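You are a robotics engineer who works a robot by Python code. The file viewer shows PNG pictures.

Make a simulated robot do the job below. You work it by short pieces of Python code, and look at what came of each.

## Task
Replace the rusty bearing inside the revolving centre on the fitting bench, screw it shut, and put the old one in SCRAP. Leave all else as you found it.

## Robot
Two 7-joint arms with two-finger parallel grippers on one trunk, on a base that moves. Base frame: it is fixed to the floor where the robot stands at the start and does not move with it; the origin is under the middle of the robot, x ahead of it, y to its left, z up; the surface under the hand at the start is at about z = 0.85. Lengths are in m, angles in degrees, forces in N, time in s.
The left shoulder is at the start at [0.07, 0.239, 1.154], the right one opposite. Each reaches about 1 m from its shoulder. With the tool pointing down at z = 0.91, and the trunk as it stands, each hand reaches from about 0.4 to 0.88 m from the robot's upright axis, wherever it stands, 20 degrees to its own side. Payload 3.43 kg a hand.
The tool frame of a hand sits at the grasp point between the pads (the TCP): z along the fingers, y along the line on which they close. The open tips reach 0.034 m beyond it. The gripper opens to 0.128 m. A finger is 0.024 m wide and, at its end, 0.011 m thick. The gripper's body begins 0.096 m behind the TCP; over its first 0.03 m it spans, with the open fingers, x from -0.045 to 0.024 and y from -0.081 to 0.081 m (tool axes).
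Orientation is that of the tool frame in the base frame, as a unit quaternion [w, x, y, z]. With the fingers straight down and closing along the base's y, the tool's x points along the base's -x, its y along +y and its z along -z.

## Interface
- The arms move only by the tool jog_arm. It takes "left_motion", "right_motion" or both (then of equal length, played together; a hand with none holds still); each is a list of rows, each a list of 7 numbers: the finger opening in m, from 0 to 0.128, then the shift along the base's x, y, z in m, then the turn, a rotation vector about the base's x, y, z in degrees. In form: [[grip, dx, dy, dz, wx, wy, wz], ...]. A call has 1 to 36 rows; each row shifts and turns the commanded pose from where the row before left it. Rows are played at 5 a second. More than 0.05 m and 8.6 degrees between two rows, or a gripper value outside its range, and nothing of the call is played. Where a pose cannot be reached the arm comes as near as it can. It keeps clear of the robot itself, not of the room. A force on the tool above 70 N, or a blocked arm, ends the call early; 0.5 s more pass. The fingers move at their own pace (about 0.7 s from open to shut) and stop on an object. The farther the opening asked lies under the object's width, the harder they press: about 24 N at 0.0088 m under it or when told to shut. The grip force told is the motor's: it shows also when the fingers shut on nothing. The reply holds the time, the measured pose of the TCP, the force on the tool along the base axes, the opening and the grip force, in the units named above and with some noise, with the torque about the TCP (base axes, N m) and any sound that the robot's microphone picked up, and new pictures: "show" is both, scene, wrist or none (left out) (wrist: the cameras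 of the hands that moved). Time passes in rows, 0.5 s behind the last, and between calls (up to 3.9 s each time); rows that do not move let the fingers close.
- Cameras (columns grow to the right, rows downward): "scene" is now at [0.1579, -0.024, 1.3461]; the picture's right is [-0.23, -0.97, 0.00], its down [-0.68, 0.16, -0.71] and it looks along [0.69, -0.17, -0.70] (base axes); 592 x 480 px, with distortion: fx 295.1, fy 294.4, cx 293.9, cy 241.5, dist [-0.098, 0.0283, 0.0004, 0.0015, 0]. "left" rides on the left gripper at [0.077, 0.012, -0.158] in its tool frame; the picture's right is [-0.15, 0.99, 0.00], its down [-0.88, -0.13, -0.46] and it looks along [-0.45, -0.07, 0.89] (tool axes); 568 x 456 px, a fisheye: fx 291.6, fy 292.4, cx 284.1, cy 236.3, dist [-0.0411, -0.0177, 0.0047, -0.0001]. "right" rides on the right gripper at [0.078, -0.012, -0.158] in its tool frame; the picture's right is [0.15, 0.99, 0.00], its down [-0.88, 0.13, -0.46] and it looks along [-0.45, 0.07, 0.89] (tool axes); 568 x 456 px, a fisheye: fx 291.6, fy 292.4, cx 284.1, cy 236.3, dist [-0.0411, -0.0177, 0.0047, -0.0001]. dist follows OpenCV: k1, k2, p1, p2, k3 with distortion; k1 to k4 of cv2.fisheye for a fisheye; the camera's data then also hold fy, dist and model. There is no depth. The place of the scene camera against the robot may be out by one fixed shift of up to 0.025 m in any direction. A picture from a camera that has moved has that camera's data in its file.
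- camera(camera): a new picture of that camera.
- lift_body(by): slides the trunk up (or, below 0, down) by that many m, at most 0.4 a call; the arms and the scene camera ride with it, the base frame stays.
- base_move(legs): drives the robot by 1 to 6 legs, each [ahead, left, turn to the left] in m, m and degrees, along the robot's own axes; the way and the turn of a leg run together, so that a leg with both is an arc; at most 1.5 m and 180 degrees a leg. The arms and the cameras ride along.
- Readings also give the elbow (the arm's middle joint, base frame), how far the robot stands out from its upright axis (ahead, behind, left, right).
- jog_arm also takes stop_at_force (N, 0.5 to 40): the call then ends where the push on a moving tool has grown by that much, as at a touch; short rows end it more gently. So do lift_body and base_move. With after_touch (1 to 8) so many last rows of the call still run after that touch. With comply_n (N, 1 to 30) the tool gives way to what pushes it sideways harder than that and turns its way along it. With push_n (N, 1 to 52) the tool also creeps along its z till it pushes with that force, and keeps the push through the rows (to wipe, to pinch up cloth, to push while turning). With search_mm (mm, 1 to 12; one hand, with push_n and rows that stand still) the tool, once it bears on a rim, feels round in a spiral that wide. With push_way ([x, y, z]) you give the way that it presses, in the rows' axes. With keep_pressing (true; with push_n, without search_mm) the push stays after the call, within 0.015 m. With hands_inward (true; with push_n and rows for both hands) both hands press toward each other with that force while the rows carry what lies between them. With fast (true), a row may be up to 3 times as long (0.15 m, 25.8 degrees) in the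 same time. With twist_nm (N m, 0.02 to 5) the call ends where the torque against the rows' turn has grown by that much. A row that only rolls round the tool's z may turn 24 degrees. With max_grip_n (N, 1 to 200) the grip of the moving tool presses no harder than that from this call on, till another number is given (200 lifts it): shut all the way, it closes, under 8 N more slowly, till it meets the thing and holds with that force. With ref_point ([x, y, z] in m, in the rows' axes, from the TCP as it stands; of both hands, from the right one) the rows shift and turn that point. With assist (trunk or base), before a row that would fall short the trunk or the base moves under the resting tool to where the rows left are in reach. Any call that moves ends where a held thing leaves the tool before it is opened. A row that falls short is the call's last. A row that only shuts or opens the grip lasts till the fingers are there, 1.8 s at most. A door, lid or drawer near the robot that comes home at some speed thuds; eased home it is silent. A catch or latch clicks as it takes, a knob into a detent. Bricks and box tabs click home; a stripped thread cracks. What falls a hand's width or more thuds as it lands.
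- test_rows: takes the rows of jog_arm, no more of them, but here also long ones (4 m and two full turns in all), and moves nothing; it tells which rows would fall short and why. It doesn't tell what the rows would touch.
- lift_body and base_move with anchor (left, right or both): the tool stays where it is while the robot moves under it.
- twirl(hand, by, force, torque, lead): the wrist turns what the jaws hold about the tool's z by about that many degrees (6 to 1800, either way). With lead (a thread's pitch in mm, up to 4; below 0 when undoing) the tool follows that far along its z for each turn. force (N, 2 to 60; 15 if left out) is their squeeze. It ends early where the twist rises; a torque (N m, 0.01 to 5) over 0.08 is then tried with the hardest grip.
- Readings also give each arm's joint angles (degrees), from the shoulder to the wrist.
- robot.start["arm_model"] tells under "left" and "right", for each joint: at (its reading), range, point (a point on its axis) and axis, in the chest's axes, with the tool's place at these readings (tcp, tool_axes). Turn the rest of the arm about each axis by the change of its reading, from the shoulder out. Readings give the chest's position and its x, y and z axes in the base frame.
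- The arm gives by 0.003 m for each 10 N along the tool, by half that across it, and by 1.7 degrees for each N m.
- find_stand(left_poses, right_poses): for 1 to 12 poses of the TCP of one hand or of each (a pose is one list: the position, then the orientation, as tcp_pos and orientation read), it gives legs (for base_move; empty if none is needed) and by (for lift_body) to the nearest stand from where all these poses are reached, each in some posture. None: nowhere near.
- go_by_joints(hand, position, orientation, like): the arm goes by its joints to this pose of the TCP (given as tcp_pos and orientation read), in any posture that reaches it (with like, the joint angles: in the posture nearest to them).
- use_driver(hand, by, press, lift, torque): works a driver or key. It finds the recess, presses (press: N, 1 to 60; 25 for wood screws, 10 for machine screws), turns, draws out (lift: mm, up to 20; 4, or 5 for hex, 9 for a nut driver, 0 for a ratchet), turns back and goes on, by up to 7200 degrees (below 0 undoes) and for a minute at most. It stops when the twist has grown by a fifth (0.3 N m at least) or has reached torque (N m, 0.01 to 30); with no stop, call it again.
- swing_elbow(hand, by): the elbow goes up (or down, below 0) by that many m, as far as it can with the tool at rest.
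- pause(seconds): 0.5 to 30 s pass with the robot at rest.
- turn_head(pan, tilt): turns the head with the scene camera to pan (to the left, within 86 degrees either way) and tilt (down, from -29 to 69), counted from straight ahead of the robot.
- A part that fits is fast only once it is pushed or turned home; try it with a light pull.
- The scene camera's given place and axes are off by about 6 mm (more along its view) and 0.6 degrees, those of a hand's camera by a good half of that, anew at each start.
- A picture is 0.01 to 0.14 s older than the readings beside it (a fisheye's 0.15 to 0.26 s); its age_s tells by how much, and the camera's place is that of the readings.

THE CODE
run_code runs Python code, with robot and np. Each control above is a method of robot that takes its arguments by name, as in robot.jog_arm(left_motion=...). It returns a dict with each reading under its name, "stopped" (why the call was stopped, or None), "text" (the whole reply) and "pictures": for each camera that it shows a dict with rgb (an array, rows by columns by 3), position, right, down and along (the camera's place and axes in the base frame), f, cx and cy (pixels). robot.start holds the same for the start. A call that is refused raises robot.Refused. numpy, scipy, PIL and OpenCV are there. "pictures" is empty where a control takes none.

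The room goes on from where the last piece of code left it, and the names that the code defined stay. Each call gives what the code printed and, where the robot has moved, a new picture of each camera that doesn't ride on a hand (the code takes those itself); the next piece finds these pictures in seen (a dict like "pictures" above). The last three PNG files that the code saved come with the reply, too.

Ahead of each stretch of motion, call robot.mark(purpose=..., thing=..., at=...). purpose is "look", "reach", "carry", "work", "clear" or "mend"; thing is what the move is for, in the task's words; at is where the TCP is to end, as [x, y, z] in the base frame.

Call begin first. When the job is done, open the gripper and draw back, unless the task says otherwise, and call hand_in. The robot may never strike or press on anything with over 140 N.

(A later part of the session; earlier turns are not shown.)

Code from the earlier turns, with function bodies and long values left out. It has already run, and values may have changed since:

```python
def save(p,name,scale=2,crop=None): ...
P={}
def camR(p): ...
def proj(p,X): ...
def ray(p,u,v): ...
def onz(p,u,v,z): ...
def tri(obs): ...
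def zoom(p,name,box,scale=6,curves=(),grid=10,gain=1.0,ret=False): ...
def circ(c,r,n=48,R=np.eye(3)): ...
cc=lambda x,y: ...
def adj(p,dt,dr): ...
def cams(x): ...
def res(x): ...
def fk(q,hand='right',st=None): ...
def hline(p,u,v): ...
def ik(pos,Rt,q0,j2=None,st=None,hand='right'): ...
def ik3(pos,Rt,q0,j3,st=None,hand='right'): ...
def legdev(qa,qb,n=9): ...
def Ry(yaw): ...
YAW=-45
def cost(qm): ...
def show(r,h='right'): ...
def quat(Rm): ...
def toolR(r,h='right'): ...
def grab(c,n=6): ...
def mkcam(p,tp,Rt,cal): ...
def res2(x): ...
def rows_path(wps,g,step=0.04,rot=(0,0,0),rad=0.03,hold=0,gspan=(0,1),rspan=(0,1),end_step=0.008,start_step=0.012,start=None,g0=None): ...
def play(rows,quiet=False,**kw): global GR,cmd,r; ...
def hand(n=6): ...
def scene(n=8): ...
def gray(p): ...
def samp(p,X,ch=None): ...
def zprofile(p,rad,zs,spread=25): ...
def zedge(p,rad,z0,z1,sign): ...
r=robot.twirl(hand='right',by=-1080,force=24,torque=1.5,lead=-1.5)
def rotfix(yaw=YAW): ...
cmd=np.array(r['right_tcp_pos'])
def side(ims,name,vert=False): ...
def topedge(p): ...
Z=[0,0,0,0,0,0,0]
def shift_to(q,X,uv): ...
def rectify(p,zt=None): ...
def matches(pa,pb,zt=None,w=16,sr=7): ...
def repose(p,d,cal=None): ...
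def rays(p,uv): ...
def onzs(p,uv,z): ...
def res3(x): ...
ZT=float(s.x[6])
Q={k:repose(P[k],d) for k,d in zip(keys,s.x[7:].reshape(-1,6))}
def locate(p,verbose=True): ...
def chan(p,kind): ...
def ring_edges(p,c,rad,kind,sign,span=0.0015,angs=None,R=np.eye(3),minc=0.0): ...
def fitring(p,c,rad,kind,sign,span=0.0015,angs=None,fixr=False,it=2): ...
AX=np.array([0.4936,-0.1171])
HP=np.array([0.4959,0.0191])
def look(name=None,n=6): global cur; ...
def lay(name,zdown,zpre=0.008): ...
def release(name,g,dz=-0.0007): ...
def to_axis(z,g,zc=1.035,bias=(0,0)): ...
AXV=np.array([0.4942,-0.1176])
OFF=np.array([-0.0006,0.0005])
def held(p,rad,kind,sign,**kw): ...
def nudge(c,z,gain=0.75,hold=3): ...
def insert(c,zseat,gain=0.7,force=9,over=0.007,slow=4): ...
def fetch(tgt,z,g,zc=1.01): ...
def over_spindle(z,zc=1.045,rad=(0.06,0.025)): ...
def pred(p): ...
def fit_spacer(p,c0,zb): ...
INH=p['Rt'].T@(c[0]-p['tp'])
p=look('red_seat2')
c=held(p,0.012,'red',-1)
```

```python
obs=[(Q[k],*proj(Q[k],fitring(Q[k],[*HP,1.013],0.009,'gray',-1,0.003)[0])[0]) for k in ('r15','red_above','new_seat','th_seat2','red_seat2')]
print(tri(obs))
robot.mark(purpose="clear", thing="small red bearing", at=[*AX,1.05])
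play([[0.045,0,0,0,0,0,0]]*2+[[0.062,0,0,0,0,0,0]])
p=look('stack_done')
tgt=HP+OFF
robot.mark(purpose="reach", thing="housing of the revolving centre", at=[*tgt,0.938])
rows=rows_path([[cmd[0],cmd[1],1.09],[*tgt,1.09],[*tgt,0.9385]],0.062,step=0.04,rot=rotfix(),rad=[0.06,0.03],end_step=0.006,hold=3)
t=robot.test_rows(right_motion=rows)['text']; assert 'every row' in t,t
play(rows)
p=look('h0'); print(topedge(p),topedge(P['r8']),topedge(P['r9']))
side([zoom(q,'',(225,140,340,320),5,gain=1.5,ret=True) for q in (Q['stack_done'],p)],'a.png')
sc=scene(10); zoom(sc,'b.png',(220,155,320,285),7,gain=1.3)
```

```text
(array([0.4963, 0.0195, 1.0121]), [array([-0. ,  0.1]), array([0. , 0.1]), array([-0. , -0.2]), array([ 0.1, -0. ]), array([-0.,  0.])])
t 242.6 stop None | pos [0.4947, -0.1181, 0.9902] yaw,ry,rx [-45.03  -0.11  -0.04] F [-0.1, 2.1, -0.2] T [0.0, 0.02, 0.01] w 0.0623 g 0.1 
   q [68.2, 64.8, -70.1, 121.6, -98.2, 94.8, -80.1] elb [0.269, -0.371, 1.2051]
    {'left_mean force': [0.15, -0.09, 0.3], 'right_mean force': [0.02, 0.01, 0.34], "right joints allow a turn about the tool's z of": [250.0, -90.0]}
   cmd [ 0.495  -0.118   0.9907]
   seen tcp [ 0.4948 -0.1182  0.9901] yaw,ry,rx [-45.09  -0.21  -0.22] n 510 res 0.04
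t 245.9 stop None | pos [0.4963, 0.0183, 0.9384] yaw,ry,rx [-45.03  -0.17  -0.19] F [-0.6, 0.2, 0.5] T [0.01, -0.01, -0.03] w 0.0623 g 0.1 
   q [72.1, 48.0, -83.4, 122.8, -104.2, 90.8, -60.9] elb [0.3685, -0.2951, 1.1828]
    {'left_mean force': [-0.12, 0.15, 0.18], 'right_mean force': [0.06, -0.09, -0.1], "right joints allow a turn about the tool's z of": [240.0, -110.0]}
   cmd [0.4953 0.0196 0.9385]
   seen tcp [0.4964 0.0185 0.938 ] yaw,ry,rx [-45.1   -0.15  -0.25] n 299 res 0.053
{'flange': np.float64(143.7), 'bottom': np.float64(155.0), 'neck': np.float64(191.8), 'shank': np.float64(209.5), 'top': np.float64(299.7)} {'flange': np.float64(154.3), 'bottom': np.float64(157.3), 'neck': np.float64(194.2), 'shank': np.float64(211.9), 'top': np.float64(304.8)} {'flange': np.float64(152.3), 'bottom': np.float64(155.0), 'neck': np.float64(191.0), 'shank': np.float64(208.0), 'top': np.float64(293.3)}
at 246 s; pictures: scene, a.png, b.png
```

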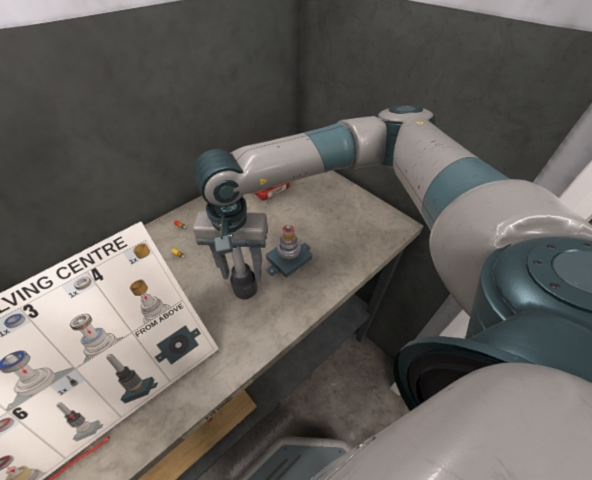

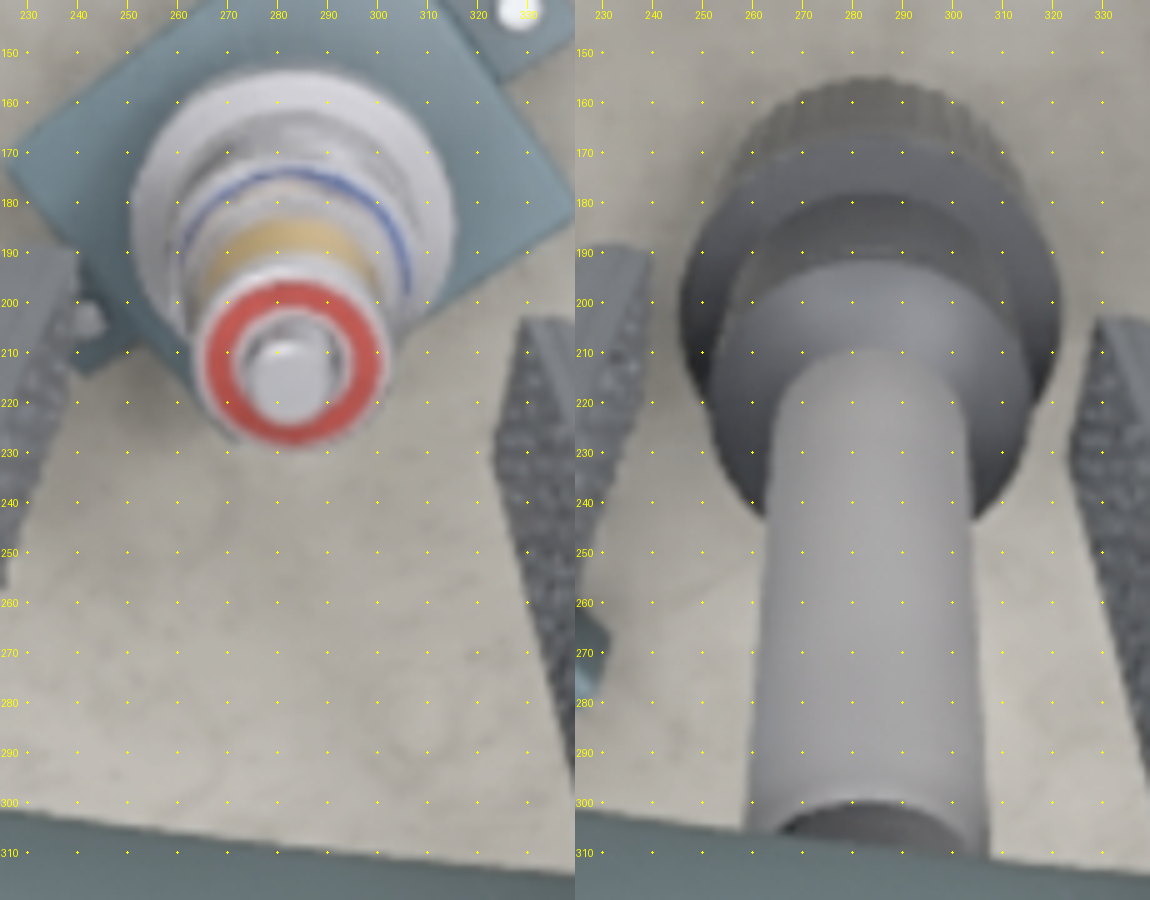

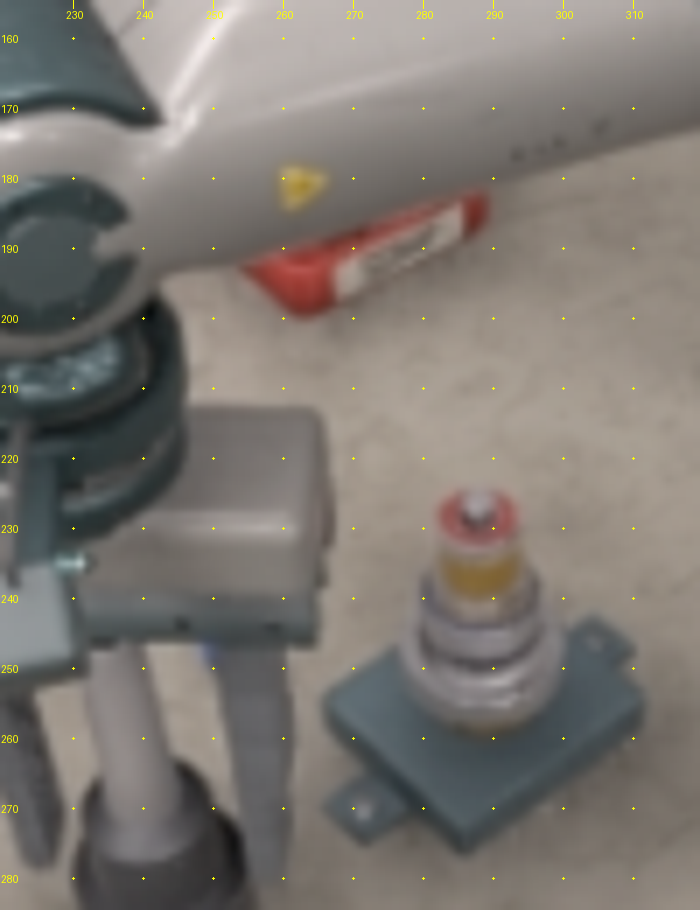

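```python
HP=np.array([0.4963,0.0195])
play([[0.05,-0.0004,0.001,0,0,0,0],[0.046,0,0,0,0,0,0]]+[Z]*4)
p=look('h_grip'); print(topedge(p))
def fit_housing(p,c0,zb):
    a0=np.degrees(np.arctan2(p['Rt'][1,0],p['Rt'][0,0]))
    c1=fitring(p,[*c0,zb+0.0775],0.0205,'gray',-1,0.002,angs=a0+np.arange(-50,51,5),fixr=True)
    return c1
ref=fit_housing(Q['h0'],HP,ZT)[0][:2]-HP; print('edge bias',ref)
c=fit_housing(p,HP,ZT)[0][:2]-ref; print(c)
INH=p['Rt'].T@(np.array([*c,ZT])-p['tp']); print('in hand (bottom)',INH)
assert 0.039<r['right_width']<0.044
robot.mark(purpose="carry", thing="housing of the revolving centre", at=[*AX,0.995])
tgt=AXV-(Ry(YAW)@INH)[:2]
rows=rows_path([[cmd[0],cmd[1],1.10],[*tgt,1.10],[*tgt,1.07]],0.0,step=0.04,start_step=0.008,rot=rotfix(),rad=[0.06,0.025],end_step=0.006,hold=3)
t=robot.test_rows(right_motion=rows)['text']; assert 'every row' in t,t
play(rows)
p=look('h_above'); c=pred(p); print(c,topedge(p))
side([zoom(q,'',(225,120,340,320),5,gain=1.5,ret=True) for q in (Q['h_grip'],p)],'a.png')
```

```text
t 247.4 stop None | pos [0.4952, 0.0197, 0.9391] yaw,ry,rx [-45.03  -0.11  -0.04] F [2.4, 2.1, 0.1] T [-0.02, -0.08, 0.0] w 0.0418 g 23.9 
   q [72.1, 48.0, -83.4, 122.8, -104.1, 90.8, -60.9] elb [0.3685, -0.2951, 1.1828]
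    {'left_mean force': [-0.29, -0.01, 0.02], 'right_mean force': [0.3, 0.79, 0.01], "right joints allow a turn about the tool's z of": [240.0, -110.0]}
   cmd [0.4949 0.0206 0.9385]
   seen tcp [0.4957 0.0195 0.9382] yaw,ry,rx [-45.06  -0.14  -0.18] n 324 res 0.059
{'flange': np.float64(144.0), 'bottom': np.float64(156.2), 'neck': np.float64(193.2), 'shank': np.float64(210.7), 'top': np.float64(301.2)}
edge bias [-0.0001  0.0002]
[0.4961 0.0194]
in hand (bottom) [0.     0.0002 0.0912]
t 251.5 stop None | pos [0.4967, -0.1173, 1.0706] yaw,ry,rx [-45.03   0.    -0.  ] F [-0.5, -0.3, -7.0] T [0.0, -0.02, 0.03] w 0.0418 g 23.8 
   q [81.4, 65.1, -73.2, 121.8, -88.7, 99.5, -78.7] elb [0.279, -0.3722, 1.2521]
    {'left_mean force': [0.18, 0.07, 0.12], 'right_mean force': [0.09, -0.19, -8.05], "right joints allow a turn about the tool's z of": [250.0, -90.0]}
   cmd [ 0.4941 -0.1178  1.07  ]
   seen tcp [ 0.4951 -0.1173  1.0699] yaw,ry,rx [-45.09  -0.13  -0.16] n 550 res 0.035
   predicted off axis mm [1.24 0.28]
[ 0.4954 -0.1173  0.9786] {'flange': np.float64(140.8), 'bottom': np.float64(154.9), 'neck': np.float64(193.1), 'shank': np.float64(210.7), 'top': np.float64(301.2)}
at 252 s; pictures: scene, a.png
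```

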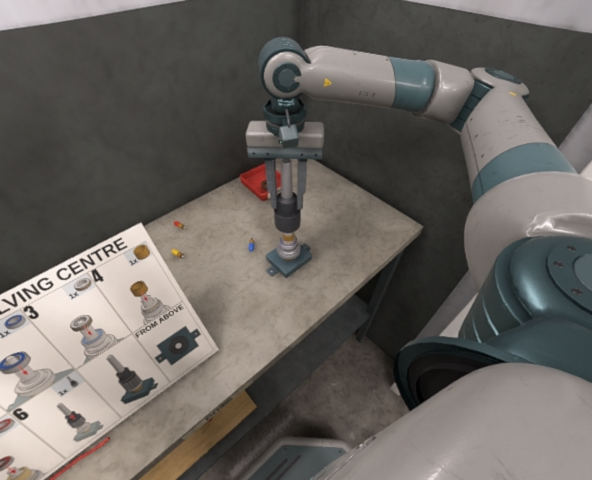

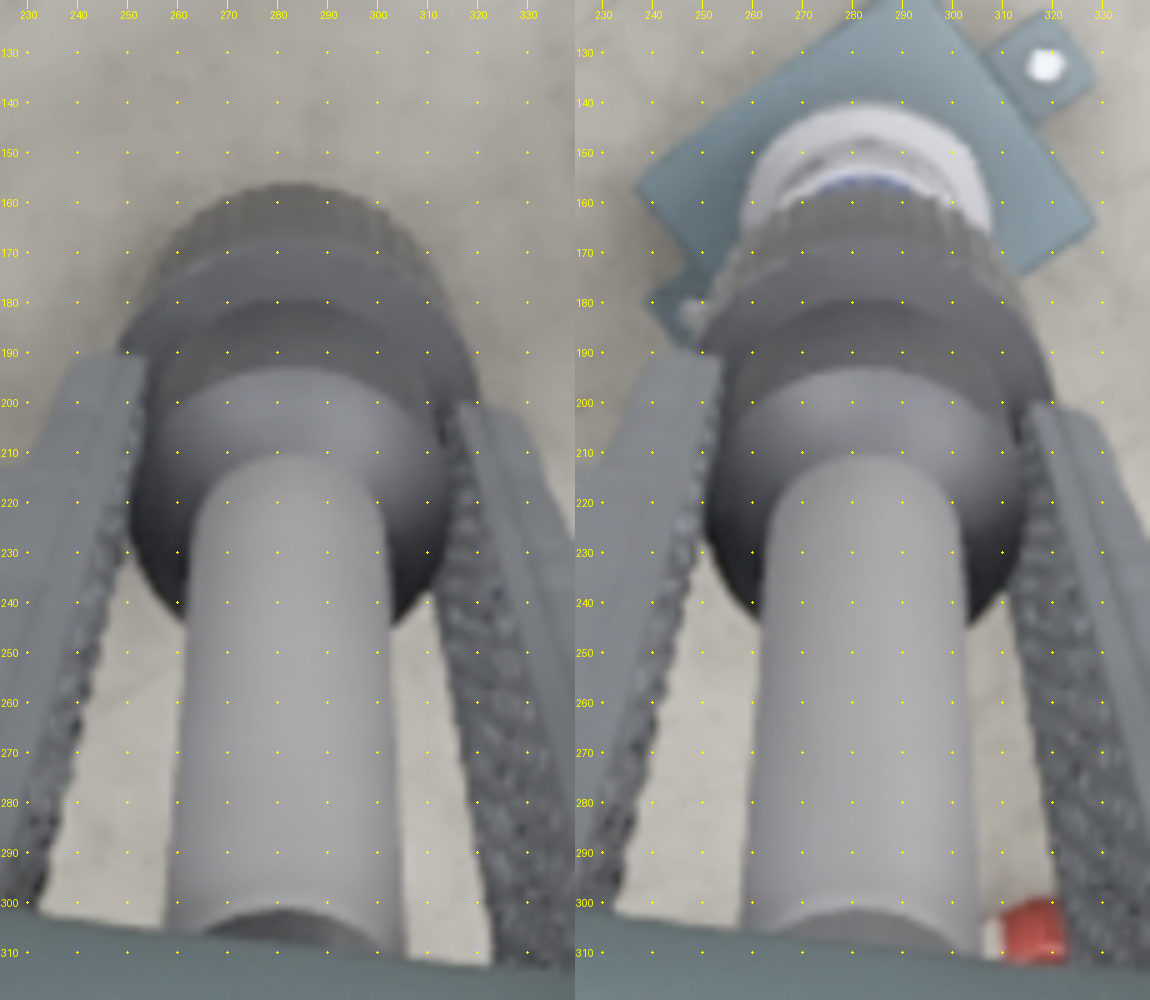

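```python
nudge(c,1.021,gain=0.55)
p=look('h_pre'); c=pred(p); print(c,topedge(p))
```

```text
t 254.3 stop None | pos [0.4938, -0.1164, 1.0197] yaw,ry,rx [-45.03   0.    -0.  ] F [-0.5, 0.1, -7.9] T [0.0, -0.02, 0.02] w 0.0418 g 23.8 
   q [78.5, 65.8, -77.6, 122.3, -93.3, 94.1, -79.0] elb [0.2734, -0.3753, 1.2362]
    {'left_mean force': [-0.06, -0.04, -0.15], 'right_mean force': [-0.3, -0.07, -8.12], "right joints allow a turn about the tool's z of": [250.0, -90.0]}
   cmd [ 0.4934 -0.1179  1.0211]
   seen tcp [ 0.4936 -0.1176  1.0201] yaw,ry,rx [-45.1   -0.12  -0.16] n 546 res 0.038
   predicted off axis mm [-0.23 -0.02]
[ 0.494  -0.1176  0.9288] {'flange': np.float64(149.6), 'bottom': np.float64(156.3), 'neck': np.float64(193.1), 'shank': np.float64(210.7), 'top': np.float64(301.2)}
at 254 s; pictures: scene
```

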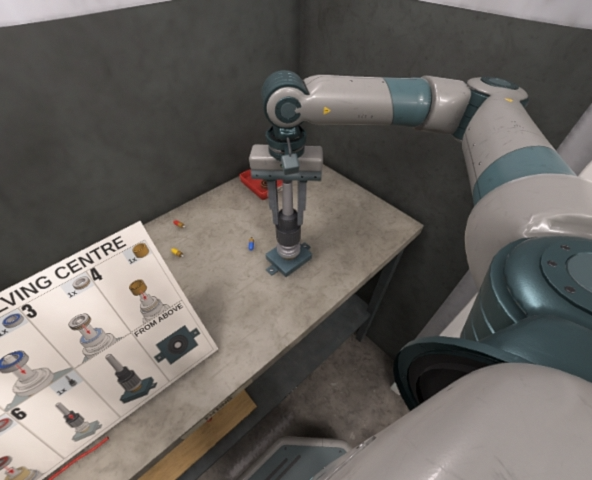

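```python
play([[0.0,0,0,-0.003,0,0,0]]*7+[[0.0,0,0,-0.002,0,0,0]]*7+[Z]*2,stop_at_force=11)
p=look('h_seat'); c=pred(p); print(c,topedge(p))
lf=grab('left',10)
side([zoom(q,'',(225,140,340,320),5,gain=1.5,ret=True) for q in (Q['r8'],p)],'a.png')
sc=scene(10); zoom(sc,'b.png',(258,185,320,280),8,gain=1.5)
```

```text
t 257.4 stop stopped in row 13 (right hand): the force on the tool changed by as much as was asked; the commanded pose now lies on the row's line, as far along as the tool got | pos [0.4939, -0.1172, 0.9958] yaw,ry,rx [-45.03   0.    -0.  ] F [0.7, 2.3, -4.7] T [0.02, -0.11, 0.03] w 0.0418 g 24.1 
   q [75.8, 65.8, -78.4, 122.1, -96.0, 91.8, -79.4] elb [0.2704, -0.376, 1.2261]
    {"right joints allow a turn about the tool's z of": [250.0, -90.0], 'stopped in row 13 (right hand)': "the force on the tool changed by as much as was asked; the commanded pose now lies on the row's line, as far along as the tool got"}
   cmd [ 0.4939 -0.1172  0.9958]
   seen tcp [ 0.4935 -0.1171  0.9954] yaw,ry,rx [-45.07  -0.19  -0.11] n 533 res 0.039
   predicted off axis mm [-0.28  0.53]
[ 0.4939 -0.1171  0.9042] {'flange': np.float64(152.5), 'bottom': np.float64(156.5), 'neck': np.float64(193.1), 'shank': np.float64(210.6), 'top': np.float64(300.8)}
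at 257 s; pictures: scene, a.png, b.png
```

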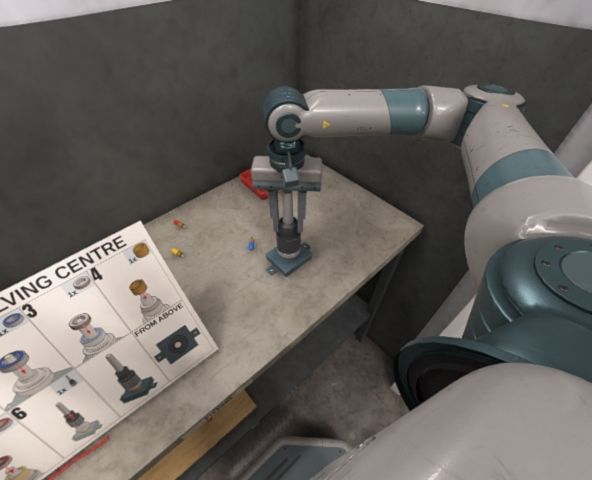

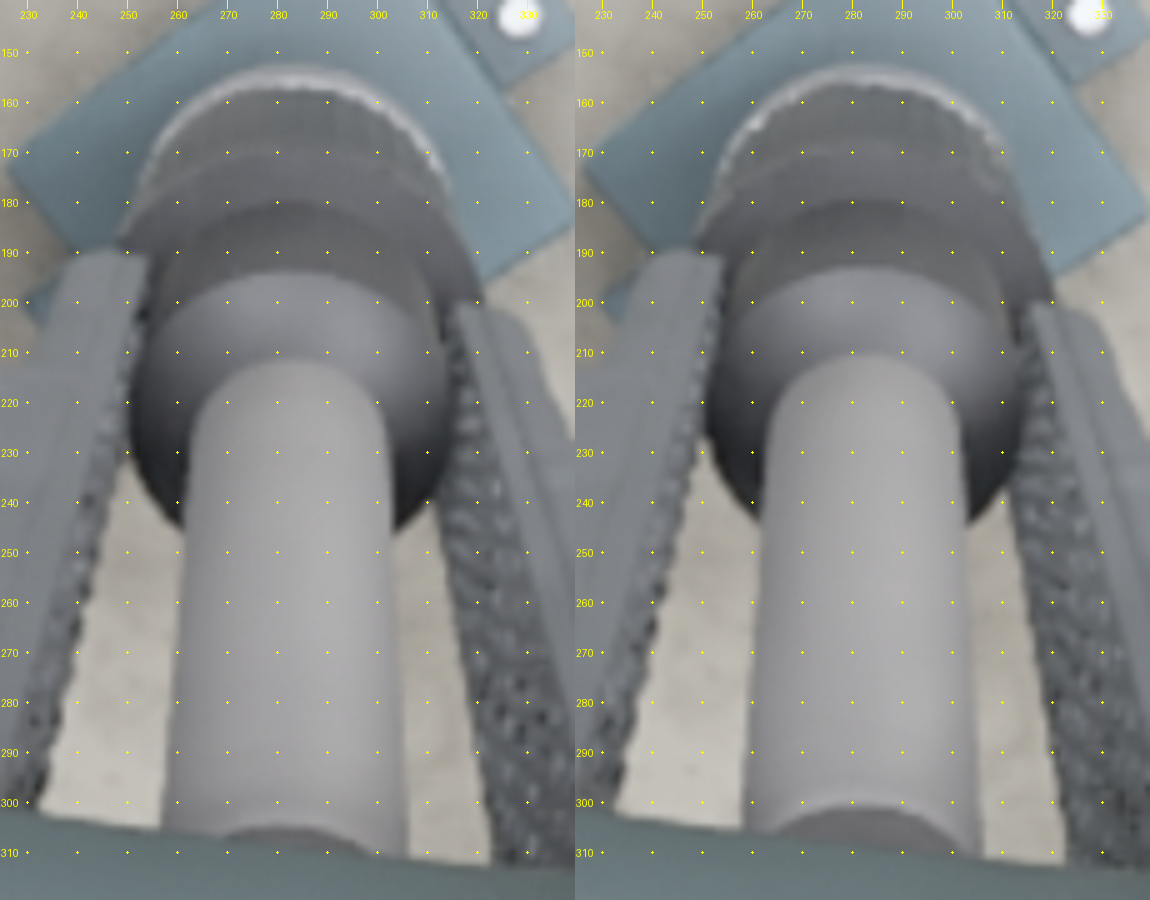

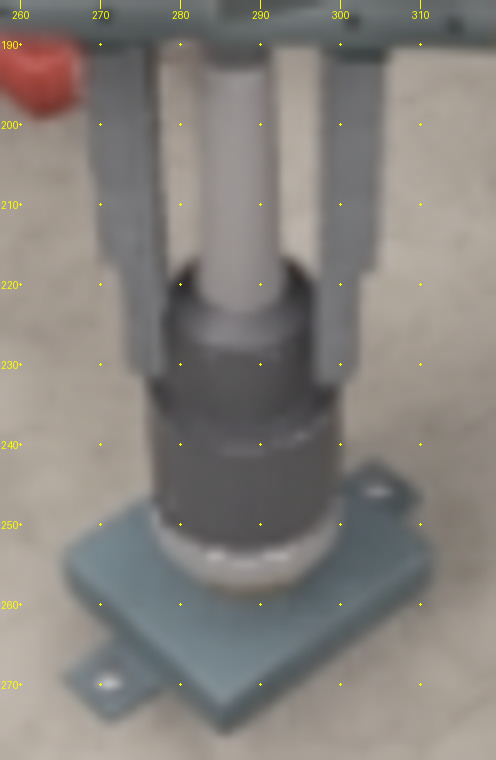

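```python
robot.mark(purpose="work", thing="housing of the revolving centre", at=[*AX,0.99])
play([[0.0,0,0.0002,-0.0022,0,0,0]])
r=robot.twirl(hand='right',by=1260,force=24,torque=1.0,lead=1.5); show(r); print(r['text'][-400:])
p=look('h_tight'); print(topedge(p))
lf=grab('left',12); print(zedge(lf,0.0205,0.965,0.995,1),zedge(lf,0.028,0.87,0.90,1))
side([zoom(q,'',(225,140,340,320),5,gain=1.5,ret=True) for q in (Q['r3'],p)],'a.png')
side([zoom(q,'',(0,85,75,135),10,gain=1.5,ret=True) for q in (P['l1'],lf)],'b.png',True)
```

```text
t 257.9 stop None | pos [0.4939, -0.1172, 0.9958] yaw,ry,rx [-45.03   0.    -0.  ] F [0.7, 2.6, -0.9] T [0.11, 0.0, -0.04] w 0.0418 g 24.0 
   q [75.7, 65.8, -78.4, 122.0, -96.1, 91.7, -79.4] elb [0.2704, -0.376, 1.2261]
    {"right joints allow a turn about the tool's z of": [250.0, -90.0]}
   cmd [ 0.4939 -0.117   0.9936]
t 301.7 stop it turns too hard, or the strokes slip, at about 0.79 N m | pos [0.493, -0.1171, 0.99] yaw,ry,rx [111.86  -0.22  -0.29] F [0.6, 0.0, -0.1] T [0.0, 0.0, -0.04] w 0.0638 g 0.1 
   q [51.4, 59.9, -47.1, 121.9, -102.1, 106.3, 121.2] elb [0.2659, -0.3529, 1.1417]
    {'left_mean force': [-0.14, -0.17, 0.0], 'right_mean force': [0.4, 0.15, 0.44], 'fingers rolled': 1089.0, 'strokes': 8}
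-0.3529, 1.1417]
trunk travel left (down, up): [-0.751, 0.189]
robot x, y, heading: [0.0015, 0.2401, 0.1]
stands out: [0.774, 0.299, 0.448, 0.684]
chest position: [0.005, 0.2404, 1.2693]
chest axes: [[1.0, -0.0006, -0.0042], [0.0006, 1.0, 0.001], [0.0042, -0.001, 1.0]]
head pan, tilt: [-42.0, 48.1]
fingers rolled: 1089.0
strokes: 8
stopped: it turns too hard, or the strokes slip, at about 0.79 N m
   seen tcp [ 0.494  -0.1182  0.9903] yaw,ry,rx [111.66  -0.38  -0.35] n 435 res 0.083
{'flange': np.float64(154.2), 'bottom': np.float64(157.4), 'neck': np.float64(186.6), 'shank': np.float64(210.7), 'top': np.float64(299.7)}
0.9802 0.8887
at 302 s; pictures: scene, a.png, b.png
```

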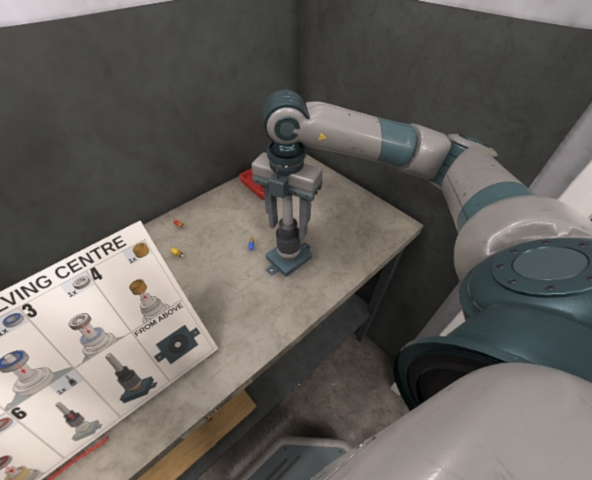

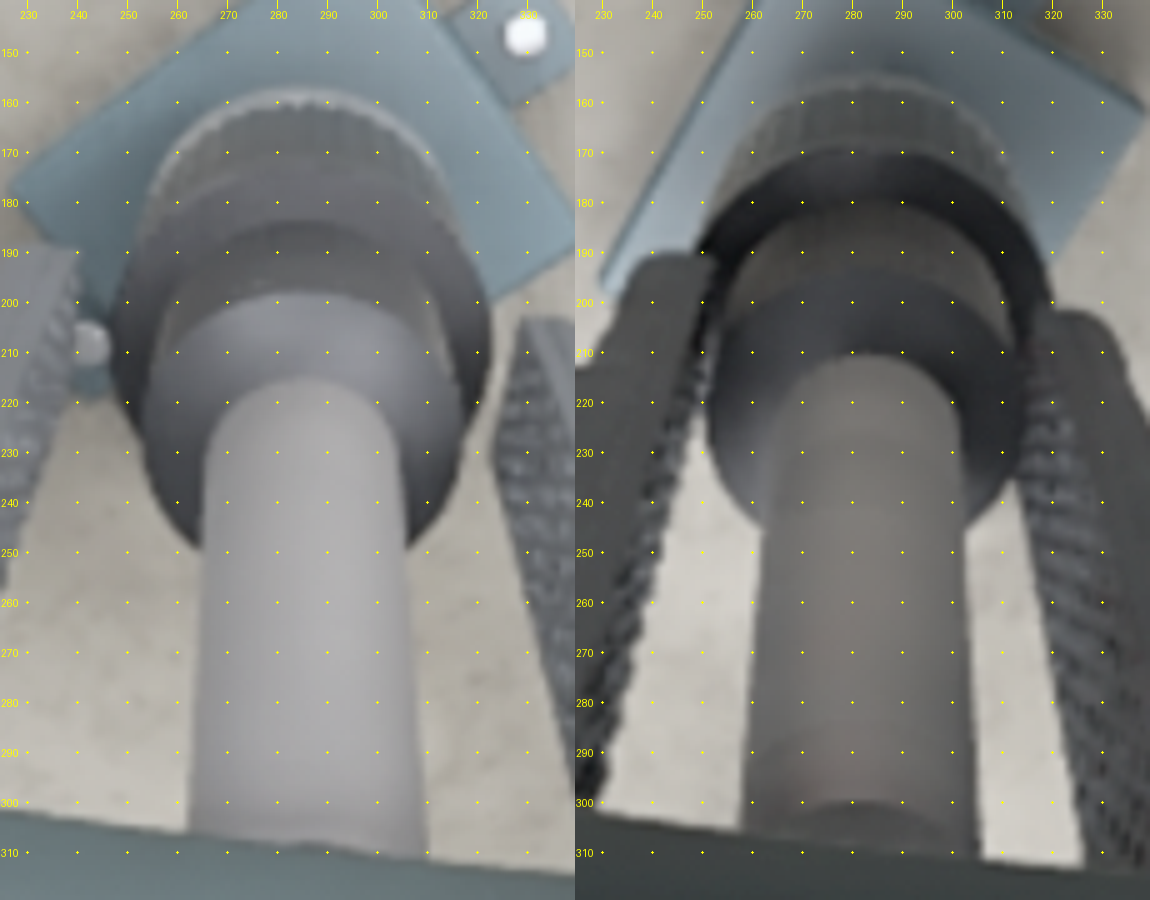

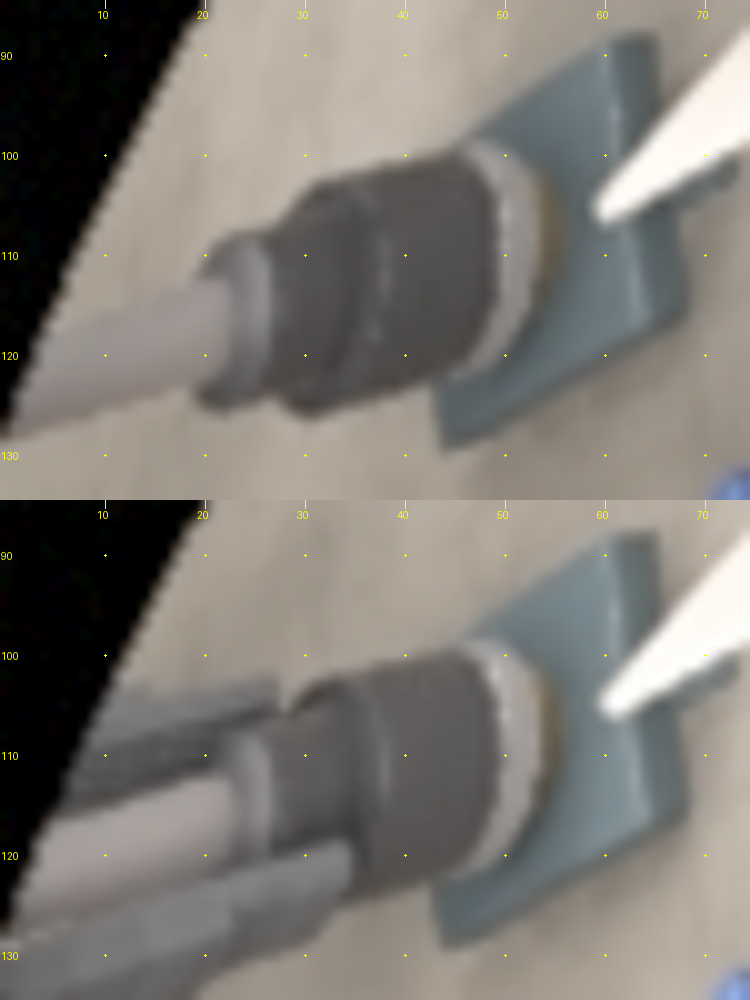

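```python
GR=0.064; cmd=np.array(r['right_tcp_pos'])
robot.mark(purpose="work", thing="housing of the revolving centre", at=[*AX,0.99])
play([[0.048,0,0,0,0,0,0]]+[Z]*3)
pa=look('pull0'); print(topedge(pa))
play([[0,0,0,0.002,0,0,0]]*5+[Z]*2,stop_at_force=14)
pb=look('pull1'); print(topedge(pb))
```

```text
t 303.1 stop None | pos [0.4932, -0.1171, 0.9904] yaw,ry,rx [112.33  -0.13  -0.22] F [-1.8, 1.1, 0.6] T [-0.03, 0.01, 0.01] w 0.0419 g 23.7 
   q [51.5, 59.9, -47.1, 121.9, -102.1, 106.4, 120.7] elb [0.2659, -0.3529, 1.1417]
    {'left_mean force': [0.06, 0.12, -0.11], 'right_mean force': [-0.49, 0.37, 0.34], "right joints allow a turn about the tool's z of": [50.0, -290.0]}
   cmd [ 0.493  -0.1171  0.99  ]
   seen tcp [ 0.494  -0.1182  0.9908] yaw,ry,rx [112.4   -0.32  -0.35] n 440 res 0.076
{'flange': np.float64(153.7), 'bottom': np.float64(157.1), 'neck': np.float64(187.3), 'shank': np.float64(210.5), 'top': np.float64(299.3)}
t 304.6 stop stopped in row 5 (right hand): the force on the tool changed by as much as was asked; the commanded pose now lies on the row's line, as far along as the tool got | pos [0.4931, -0.1171, 0.9904] yaw,ry,rx [112.33  -0.13  -0.22] F [0.4, -1.0, 0.3] T [0.05, 0.03, 0.02] w 0.0419 g 23.7 
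   q [55.3, 61.5, -52.4, 122.0, -100.9, 103.5, 121.5] elb [0.2678, -0.3615, 1.159]
    {"right joints allow a turn about the tool's z of": [50.0, -290.0], 'stopped in row 5 (right hand)': "the force on the tool changed by as much as was asked; the commanded pose now lies on the row's line, as far along as the tool got"}
   cmd [ 0.4931 -0.1171  0.9904]
   seen tcp [ 0.494  -0.1182  0.9908] yaw,ry,rx [112.4   -0.33  -0.36] n 439 res 0.083
{'flange': np.float64(153.7), 'bottom': np.float64(156.9), 'neck': np.float64(187.3), 'shank': np.float64(210.5), 'top': np.float64(299.3)}
at 305 s; pictures: scene
```

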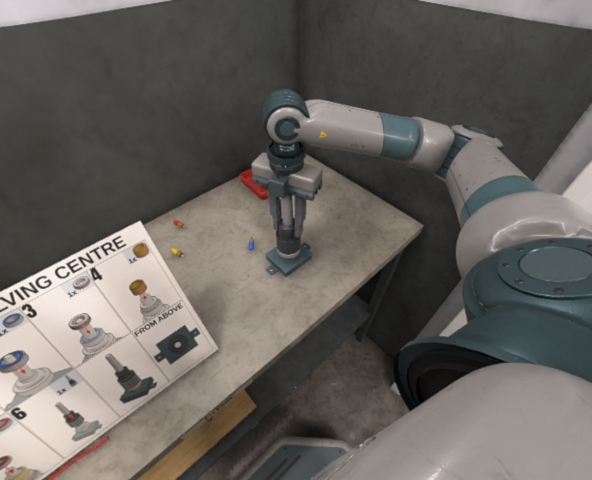

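```python
robot.mark(purpose="clear", thing="revolving centre", at=[*AX,1.2])
rows=[[0.09,0,0,0,0,0,0]]*2+rows_path([[cmd[0],cmd[1],1.2]],0.09,step=0.04,start_step=0.01,end_step=0.012,hold=2,g0=0.09)
t=robot.test_rows(right_motion=rows)['text']; print(t); assert 'every row' in t
play(rows)
p=look('end')
sc=scene(10); zoom(sc,'a.png',(120,140,340,370),5,gain=1.2,grid=0)
lf=grab('left',12); print(zedge(lf,0.0205,0.965,0.995,1)-zedge(lf,0.028,0.87,0.90,1))
side([zoom(q,'',(0,70,170,260),4,gain=1.2,grid=0,ret=True) for q in (P['l1'],lf)],'b.png')
save(p,'c.png')
```

```text
every row is in reach
t 307.5 stop None | pos [0.492, -0.1173, 1.2021] yaw,ry,rx [112.33  -0.03  -0.16] F [0.3, 0.8, -0.3] T [-0.02, 0.0, -0.01] w 0.09 g 0.1 
   q [103.8, 63.1, -79.1, 116.5, -73.8, 107.7, 124.1] elb [0.2849, -0.3685, 1.3313]
    {'left_mean force': [-0.21, 0.45, 0.16], 'right_mean force': [-0.59, -0.06, 0.15], "right joints allow a turn about the tool's z of": [50.0, -290.0]}
   cmd [ 0.4931 -0.1171  1.2   ]
   seen tcp [ 0.4917 -0.1204  1.2006] yaw,ry,rx [112.42  -0.33  -0.18] n 665 res 0.054
0.09129999999999994
at 308 s; pictures: scene, a.png, b.png, c.png
```

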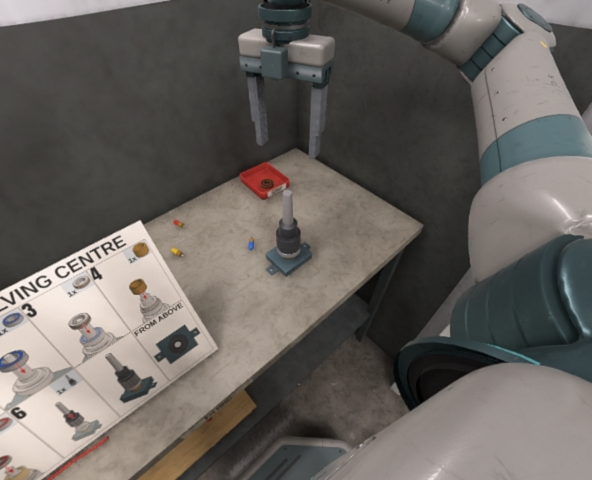

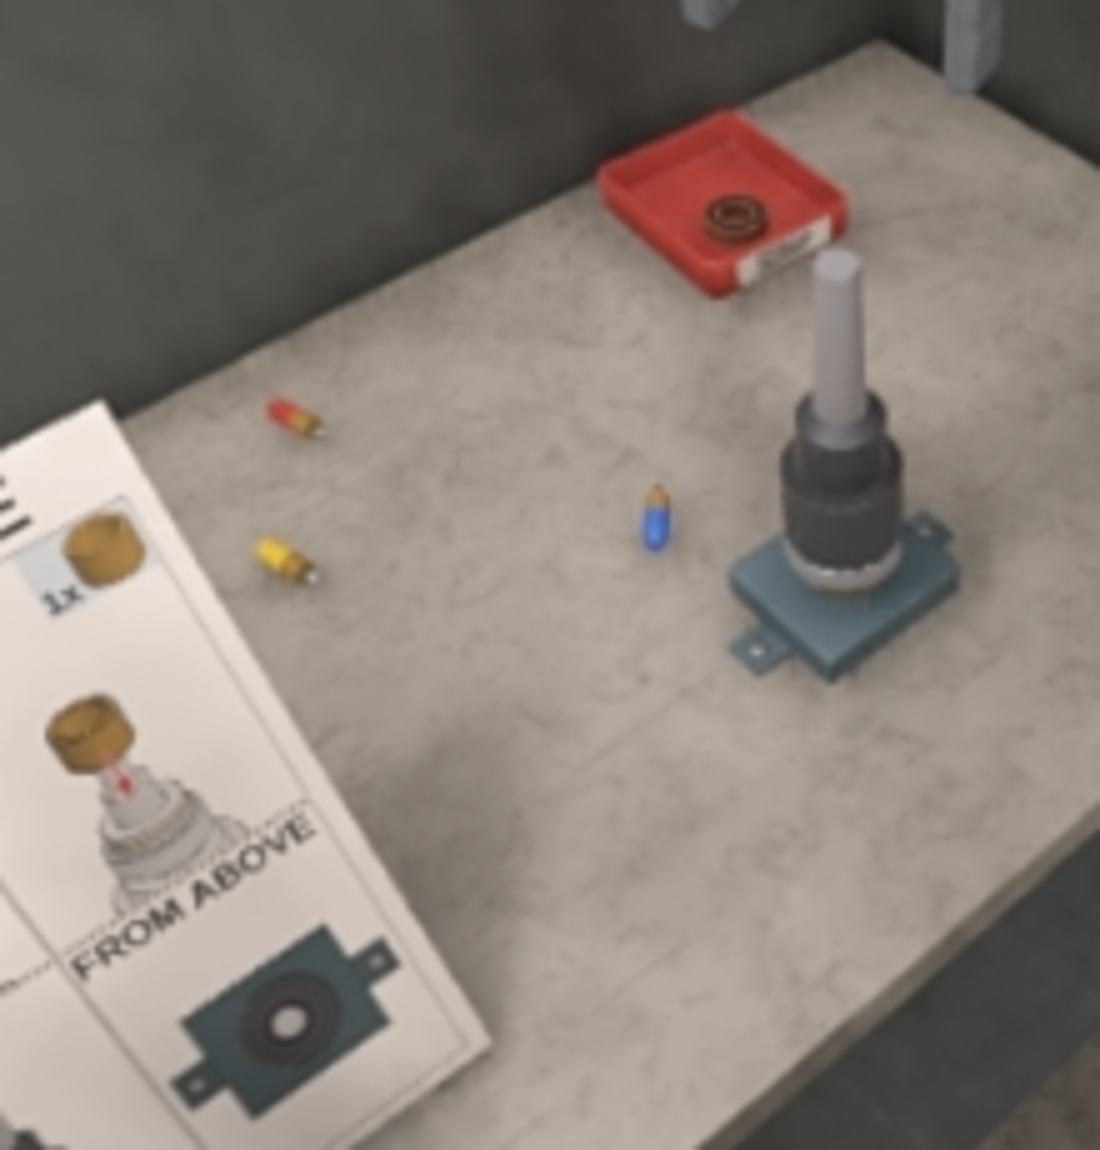

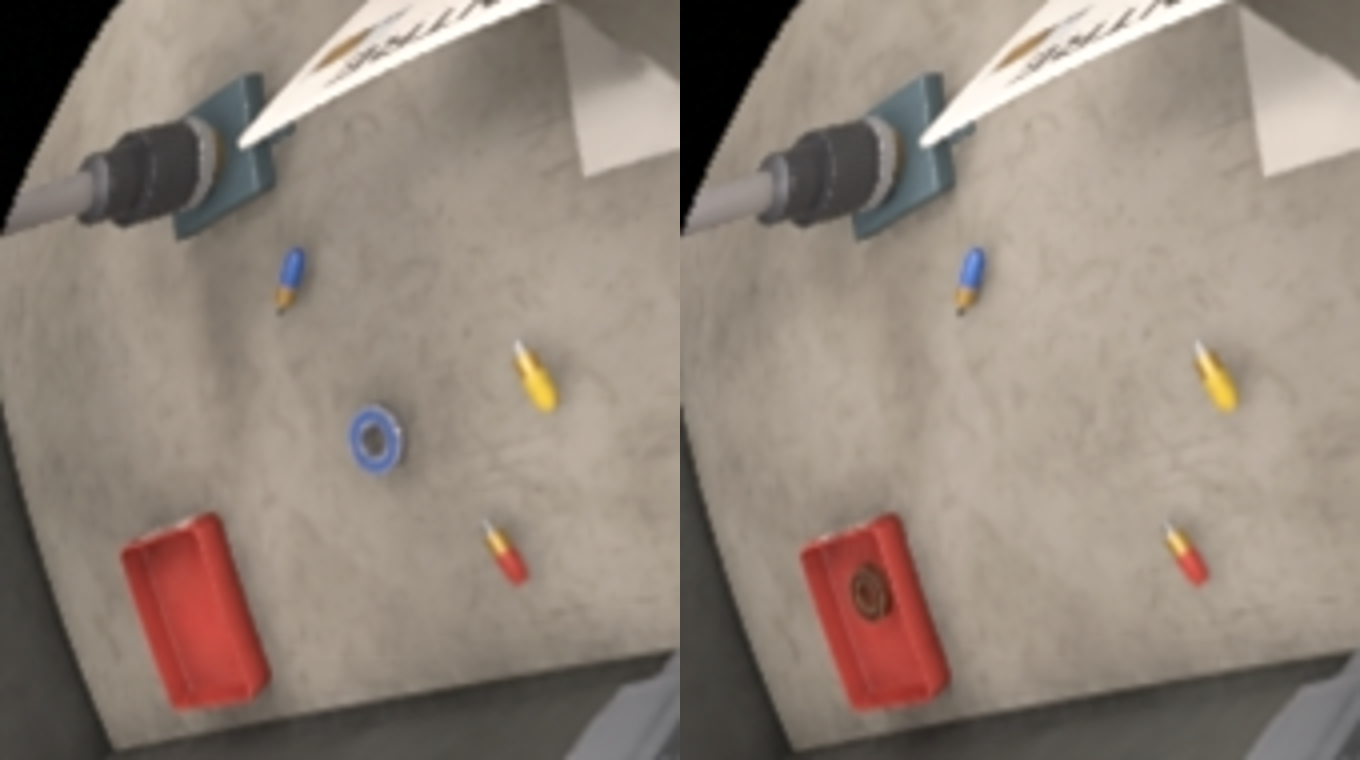

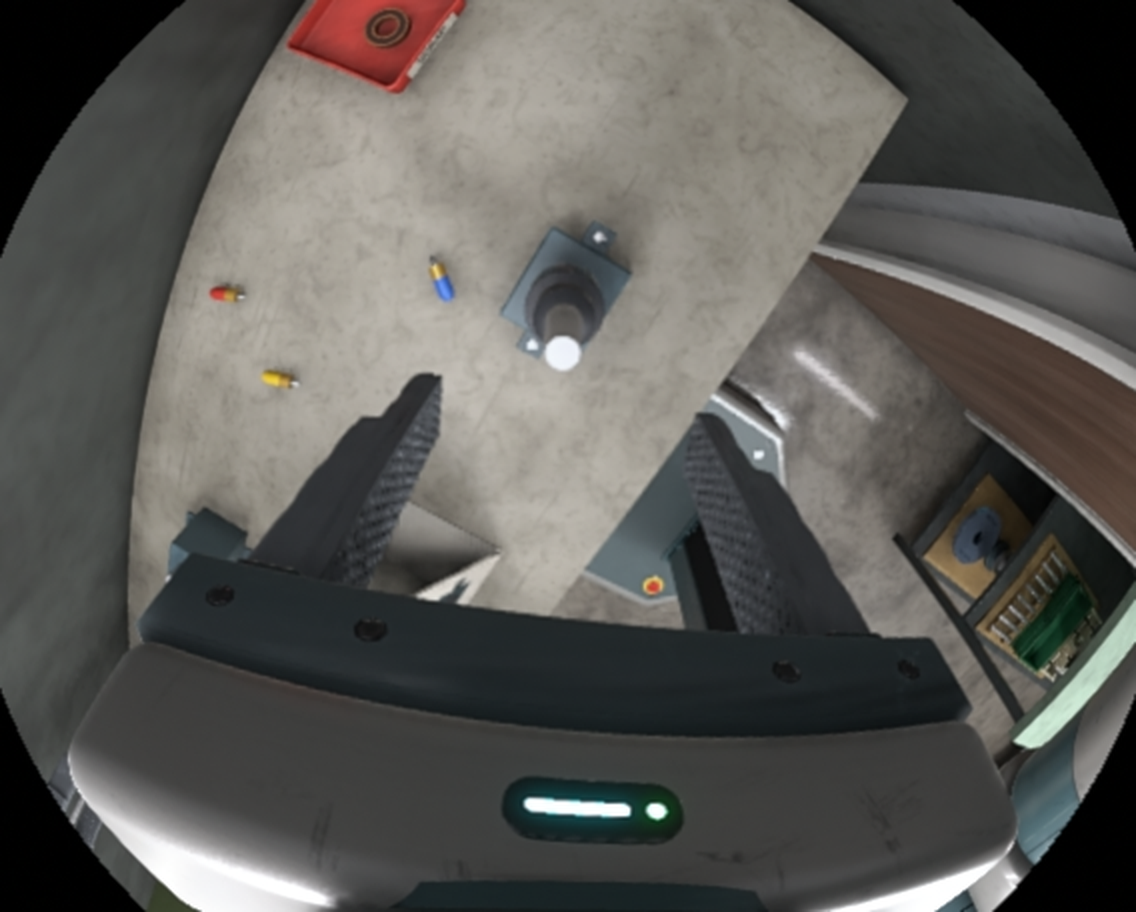

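Request:
hand_in()

```text
Handed in.
```

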